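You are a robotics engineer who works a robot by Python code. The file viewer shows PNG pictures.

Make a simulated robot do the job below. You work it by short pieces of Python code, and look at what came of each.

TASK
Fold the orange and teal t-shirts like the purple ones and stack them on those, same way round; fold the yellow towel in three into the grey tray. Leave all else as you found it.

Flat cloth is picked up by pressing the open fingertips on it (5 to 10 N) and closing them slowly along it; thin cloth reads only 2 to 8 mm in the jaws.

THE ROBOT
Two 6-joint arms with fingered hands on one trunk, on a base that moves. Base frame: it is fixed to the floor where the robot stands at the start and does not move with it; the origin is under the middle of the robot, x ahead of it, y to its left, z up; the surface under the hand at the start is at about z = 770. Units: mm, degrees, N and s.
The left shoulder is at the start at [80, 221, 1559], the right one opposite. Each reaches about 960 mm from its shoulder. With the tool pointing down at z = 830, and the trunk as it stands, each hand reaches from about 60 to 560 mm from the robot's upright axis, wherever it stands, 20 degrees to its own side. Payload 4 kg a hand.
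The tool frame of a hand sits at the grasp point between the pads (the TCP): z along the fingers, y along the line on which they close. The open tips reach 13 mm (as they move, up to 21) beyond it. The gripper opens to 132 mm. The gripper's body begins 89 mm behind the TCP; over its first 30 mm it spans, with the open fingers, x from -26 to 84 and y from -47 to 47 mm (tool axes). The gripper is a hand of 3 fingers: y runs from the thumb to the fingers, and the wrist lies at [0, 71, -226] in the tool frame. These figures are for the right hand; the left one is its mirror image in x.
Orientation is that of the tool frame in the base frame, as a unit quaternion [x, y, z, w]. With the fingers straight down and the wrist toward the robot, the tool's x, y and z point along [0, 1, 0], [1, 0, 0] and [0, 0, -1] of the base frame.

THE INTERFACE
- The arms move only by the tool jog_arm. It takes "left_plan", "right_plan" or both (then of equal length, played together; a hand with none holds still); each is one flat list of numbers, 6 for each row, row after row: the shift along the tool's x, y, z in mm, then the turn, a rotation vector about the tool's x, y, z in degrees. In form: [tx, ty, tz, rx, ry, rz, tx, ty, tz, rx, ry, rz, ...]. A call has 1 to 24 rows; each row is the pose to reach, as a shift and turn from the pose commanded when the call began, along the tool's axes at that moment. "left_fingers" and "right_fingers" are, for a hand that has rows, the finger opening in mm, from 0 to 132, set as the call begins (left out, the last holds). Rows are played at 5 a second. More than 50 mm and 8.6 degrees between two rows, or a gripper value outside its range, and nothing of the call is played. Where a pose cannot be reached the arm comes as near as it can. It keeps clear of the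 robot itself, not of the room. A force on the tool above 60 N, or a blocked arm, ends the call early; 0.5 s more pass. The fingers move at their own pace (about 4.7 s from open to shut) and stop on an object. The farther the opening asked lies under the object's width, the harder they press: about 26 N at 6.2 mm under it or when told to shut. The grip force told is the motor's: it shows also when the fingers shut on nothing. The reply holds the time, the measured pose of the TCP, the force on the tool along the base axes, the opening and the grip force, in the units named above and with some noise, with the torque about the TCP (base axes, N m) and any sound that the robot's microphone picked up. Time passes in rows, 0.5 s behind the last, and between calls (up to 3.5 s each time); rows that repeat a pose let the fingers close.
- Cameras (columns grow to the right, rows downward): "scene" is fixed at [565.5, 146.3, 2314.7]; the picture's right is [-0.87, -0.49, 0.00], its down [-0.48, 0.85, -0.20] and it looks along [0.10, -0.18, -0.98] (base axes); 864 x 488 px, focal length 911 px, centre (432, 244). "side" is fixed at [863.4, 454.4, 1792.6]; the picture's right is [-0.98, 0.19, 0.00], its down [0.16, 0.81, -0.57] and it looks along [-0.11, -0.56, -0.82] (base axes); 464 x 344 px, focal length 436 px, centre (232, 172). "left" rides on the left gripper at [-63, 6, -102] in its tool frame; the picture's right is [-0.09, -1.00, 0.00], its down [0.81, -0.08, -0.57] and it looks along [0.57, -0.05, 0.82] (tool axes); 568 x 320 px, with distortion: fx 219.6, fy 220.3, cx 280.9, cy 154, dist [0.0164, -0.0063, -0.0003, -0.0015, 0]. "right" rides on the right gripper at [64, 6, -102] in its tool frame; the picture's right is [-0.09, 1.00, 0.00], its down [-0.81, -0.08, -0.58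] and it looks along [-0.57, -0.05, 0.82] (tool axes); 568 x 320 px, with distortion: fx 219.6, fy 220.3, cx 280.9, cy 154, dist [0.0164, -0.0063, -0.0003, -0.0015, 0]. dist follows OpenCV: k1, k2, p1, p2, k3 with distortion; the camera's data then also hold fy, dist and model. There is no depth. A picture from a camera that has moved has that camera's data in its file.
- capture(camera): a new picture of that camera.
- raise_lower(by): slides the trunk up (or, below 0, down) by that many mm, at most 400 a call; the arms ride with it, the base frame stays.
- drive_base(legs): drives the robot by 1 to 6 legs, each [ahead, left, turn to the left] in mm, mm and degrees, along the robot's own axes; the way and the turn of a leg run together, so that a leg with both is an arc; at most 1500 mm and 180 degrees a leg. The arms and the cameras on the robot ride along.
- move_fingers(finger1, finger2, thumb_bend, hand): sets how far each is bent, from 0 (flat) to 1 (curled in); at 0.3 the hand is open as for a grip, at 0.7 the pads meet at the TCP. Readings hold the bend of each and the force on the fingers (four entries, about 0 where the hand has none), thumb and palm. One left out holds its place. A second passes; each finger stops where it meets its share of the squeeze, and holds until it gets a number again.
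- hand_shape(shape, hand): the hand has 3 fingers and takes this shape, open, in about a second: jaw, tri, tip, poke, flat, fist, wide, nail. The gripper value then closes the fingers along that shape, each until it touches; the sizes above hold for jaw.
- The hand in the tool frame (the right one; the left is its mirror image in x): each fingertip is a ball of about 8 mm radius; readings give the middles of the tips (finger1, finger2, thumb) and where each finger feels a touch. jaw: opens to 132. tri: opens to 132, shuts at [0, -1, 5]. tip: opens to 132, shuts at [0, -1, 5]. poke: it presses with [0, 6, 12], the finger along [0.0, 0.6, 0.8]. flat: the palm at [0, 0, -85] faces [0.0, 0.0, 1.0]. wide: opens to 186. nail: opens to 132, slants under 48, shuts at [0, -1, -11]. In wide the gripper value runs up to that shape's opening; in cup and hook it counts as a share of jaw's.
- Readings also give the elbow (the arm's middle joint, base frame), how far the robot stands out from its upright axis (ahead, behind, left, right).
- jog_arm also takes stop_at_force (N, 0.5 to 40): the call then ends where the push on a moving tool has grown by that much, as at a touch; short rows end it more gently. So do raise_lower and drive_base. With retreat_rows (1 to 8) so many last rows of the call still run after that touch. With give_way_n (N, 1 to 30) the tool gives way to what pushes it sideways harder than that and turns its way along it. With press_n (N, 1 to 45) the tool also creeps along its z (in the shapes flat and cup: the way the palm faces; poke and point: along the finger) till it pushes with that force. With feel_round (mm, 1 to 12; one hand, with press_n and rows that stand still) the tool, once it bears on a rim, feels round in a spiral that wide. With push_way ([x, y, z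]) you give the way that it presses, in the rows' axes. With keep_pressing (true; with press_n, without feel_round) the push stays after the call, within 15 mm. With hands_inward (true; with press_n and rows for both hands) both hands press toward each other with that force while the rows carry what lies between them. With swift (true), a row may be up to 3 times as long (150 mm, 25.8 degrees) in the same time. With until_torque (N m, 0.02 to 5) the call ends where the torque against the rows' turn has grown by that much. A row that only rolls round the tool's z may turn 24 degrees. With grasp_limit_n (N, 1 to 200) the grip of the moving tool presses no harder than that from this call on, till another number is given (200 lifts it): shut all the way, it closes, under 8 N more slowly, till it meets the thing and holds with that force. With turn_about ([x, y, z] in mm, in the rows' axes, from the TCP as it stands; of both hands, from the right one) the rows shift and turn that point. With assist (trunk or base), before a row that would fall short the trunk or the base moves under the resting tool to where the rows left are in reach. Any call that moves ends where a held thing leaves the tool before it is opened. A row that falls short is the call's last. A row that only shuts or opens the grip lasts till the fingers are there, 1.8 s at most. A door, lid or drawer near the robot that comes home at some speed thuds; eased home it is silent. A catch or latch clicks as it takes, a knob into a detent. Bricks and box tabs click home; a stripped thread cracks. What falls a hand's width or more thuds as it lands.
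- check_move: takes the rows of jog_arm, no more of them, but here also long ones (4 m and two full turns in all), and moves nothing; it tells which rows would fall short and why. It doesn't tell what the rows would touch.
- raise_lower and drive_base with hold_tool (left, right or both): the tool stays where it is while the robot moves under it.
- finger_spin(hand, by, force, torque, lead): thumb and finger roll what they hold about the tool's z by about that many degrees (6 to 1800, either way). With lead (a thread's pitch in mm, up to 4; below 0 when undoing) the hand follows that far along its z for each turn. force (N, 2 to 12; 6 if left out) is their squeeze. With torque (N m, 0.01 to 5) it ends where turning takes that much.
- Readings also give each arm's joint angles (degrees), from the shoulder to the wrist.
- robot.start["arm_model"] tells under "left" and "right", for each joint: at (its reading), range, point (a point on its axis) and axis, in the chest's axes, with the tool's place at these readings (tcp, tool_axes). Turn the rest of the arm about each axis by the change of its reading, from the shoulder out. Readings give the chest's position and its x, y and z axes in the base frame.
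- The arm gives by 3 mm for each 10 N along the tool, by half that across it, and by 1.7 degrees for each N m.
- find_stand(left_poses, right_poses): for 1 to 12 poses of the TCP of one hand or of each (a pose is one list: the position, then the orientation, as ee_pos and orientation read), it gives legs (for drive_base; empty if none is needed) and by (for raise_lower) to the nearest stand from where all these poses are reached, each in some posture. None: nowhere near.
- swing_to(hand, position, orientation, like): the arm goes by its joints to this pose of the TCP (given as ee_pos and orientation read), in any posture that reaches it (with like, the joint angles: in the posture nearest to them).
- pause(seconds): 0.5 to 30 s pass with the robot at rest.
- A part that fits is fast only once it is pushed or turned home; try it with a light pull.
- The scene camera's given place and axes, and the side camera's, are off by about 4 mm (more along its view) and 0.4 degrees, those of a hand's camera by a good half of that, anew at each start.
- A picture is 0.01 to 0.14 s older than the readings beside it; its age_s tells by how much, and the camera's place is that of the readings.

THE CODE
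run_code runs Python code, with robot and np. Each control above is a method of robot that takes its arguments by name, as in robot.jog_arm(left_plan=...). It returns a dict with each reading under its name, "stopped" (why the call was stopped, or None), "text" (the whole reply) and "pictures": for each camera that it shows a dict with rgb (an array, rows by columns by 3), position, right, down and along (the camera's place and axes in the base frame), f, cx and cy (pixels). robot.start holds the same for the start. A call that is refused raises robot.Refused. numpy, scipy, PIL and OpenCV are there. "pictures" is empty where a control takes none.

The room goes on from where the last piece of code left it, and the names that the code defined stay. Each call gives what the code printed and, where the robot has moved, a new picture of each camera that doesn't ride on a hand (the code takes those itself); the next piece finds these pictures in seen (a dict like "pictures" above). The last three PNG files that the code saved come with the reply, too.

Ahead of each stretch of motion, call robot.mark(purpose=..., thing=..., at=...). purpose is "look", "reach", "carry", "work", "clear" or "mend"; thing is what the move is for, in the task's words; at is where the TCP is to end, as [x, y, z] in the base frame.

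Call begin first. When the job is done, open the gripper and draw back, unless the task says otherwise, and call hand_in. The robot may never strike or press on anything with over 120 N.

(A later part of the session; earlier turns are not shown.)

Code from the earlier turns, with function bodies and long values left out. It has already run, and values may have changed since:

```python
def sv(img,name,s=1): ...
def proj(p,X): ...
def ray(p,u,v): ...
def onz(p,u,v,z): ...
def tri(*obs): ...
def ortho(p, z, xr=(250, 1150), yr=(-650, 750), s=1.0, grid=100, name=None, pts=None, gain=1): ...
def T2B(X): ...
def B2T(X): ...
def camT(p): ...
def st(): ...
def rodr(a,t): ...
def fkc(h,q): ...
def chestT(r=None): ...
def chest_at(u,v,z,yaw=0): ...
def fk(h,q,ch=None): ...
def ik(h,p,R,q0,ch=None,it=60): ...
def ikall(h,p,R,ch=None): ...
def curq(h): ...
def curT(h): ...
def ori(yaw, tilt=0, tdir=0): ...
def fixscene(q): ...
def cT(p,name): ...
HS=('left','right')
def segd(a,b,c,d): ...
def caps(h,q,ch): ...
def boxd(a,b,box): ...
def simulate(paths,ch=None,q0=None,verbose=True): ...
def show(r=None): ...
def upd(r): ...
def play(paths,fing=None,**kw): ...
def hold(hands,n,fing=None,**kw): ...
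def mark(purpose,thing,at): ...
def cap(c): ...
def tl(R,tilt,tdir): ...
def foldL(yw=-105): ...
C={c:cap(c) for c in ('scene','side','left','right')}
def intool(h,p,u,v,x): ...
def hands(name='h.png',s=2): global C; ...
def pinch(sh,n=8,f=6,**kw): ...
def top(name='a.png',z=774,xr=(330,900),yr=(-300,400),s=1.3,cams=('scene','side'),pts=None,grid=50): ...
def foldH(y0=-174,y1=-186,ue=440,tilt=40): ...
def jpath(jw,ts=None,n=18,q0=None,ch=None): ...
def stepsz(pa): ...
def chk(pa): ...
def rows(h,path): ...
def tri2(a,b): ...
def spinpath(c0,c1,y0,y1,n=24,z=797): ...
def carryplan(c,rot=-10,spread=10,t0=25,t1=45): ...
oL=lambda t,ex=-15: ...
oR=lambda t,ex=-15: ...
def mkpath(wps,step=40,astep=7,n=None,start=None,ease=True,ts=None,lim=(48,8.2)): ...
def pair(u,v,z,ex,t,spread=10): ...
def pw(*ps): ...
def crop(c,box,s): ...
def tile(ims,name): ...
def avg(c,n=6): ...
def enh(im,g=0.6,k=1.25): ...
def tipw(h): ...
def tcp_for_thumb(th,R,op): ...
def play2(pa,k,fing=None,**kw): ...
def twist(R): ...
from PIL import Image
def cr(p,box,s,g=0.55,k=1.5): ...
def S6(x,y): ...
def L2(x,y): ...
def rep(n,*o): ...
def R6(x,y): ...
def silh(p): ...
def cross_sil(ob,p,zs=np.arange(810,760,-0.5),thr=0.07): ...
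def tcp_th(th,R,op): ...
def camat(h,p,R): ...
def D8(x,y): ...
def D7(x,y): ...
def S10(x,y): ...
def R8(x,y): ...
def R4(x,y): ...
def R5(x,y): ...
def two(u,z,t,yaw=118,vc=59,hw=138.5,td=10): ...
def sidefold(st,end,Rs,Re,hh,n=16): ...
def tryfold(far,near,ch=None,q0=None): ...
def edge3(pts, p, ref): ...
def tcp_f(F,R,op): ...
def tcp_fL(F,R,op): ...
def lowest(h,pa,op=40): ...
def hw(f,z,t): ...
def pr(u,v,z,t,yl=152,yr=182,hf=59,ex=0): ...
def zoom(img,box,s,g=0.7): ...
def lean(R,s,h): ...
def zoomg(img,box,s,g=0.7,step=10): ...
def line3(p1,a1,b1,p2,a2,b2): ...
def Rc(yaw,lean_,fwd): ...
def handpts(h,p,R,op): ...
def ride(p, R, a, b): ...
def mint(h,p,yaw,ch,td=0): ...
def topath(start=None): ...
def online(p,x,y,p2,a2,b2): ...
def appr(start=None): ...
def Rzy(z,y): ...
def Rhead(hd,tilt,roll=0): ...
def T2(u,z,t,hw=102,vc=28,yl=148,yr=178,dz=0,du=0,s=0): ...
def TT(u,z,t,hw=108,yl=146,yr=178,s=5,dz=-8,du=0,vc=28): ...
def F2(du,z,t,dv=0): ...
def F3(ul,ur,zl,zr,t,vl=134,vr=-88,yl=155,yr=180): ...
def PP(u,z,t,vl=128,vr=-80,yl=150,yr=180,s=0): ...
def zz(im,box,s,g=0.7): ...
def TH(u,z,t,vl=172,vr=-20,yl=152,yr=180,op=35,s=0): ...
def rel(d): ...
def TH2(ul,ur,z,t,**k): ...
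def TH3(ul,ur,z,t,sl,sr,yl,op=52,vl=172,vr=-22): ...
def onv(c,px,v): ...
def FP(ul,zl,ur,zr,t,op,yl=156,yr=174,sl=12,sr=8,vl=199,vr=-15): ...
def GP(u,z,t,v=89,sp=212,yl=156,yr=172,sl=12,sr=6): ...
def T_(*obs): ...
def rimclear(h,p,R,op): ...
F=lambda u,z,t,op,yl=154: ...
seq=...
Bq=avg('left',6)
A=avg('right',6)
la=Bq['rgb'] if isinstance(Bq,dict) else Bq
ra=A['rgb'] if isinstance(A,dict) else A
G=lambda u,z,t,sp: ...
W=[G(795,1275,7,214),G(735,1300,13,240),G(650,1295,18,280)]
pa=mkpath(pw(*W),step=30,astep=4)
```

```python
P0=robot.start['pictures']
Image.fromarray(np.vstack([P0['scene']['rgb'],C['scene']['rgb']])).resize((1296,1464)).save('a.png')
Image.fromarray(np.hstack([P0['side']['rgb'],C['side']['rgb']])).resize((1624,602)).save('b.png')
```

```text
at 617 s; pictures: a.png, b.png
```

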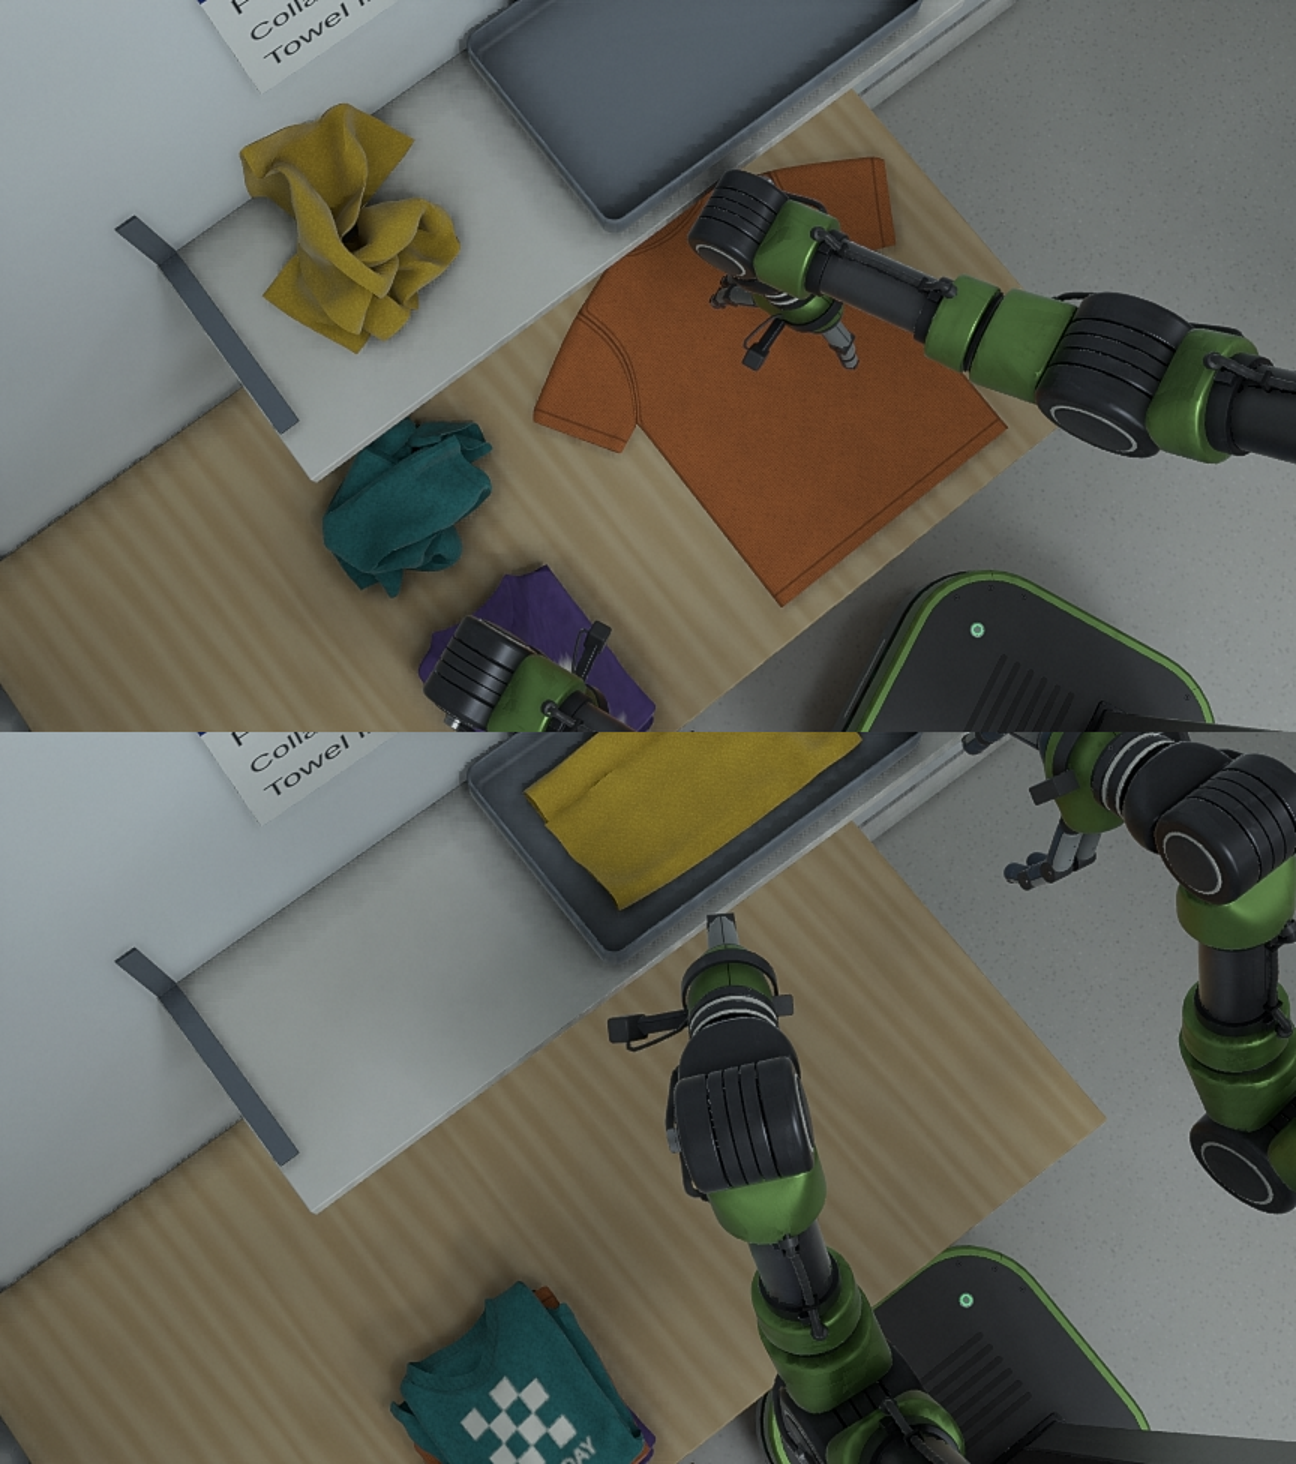

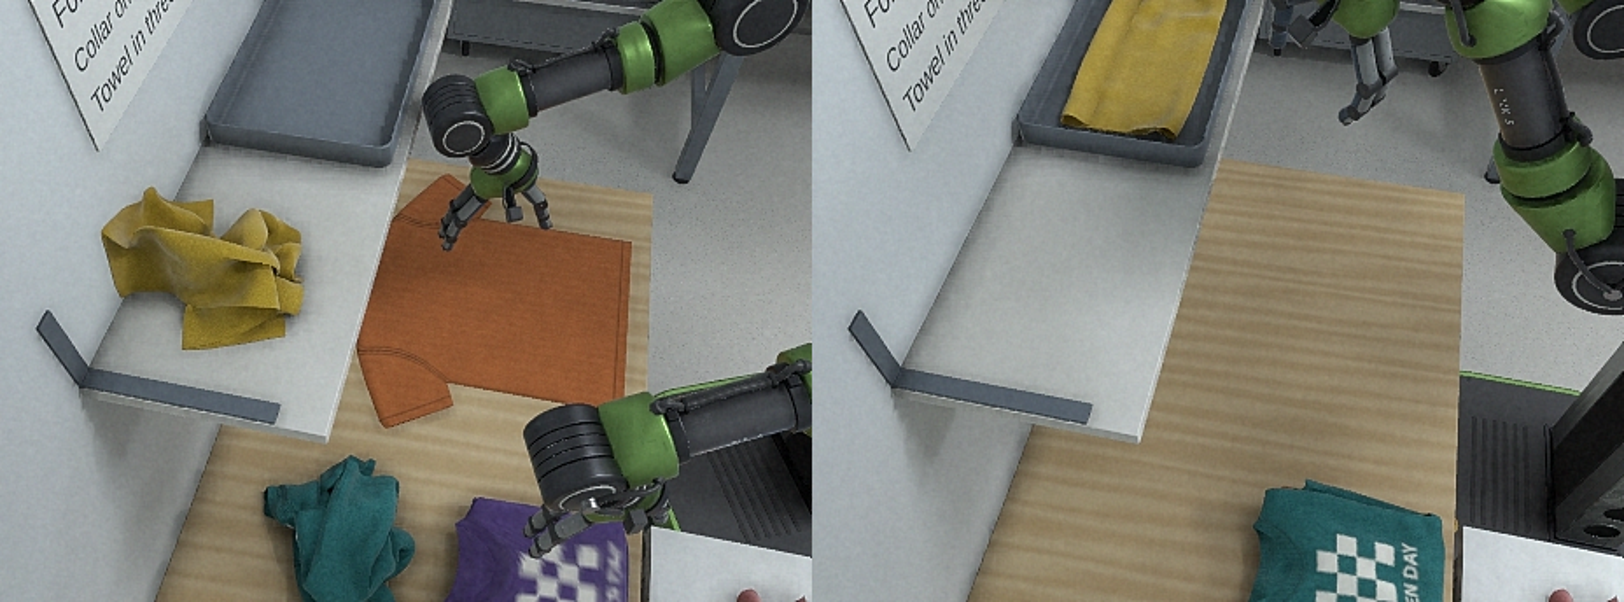

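Request:
hand_in()

```text
Handed in.
```

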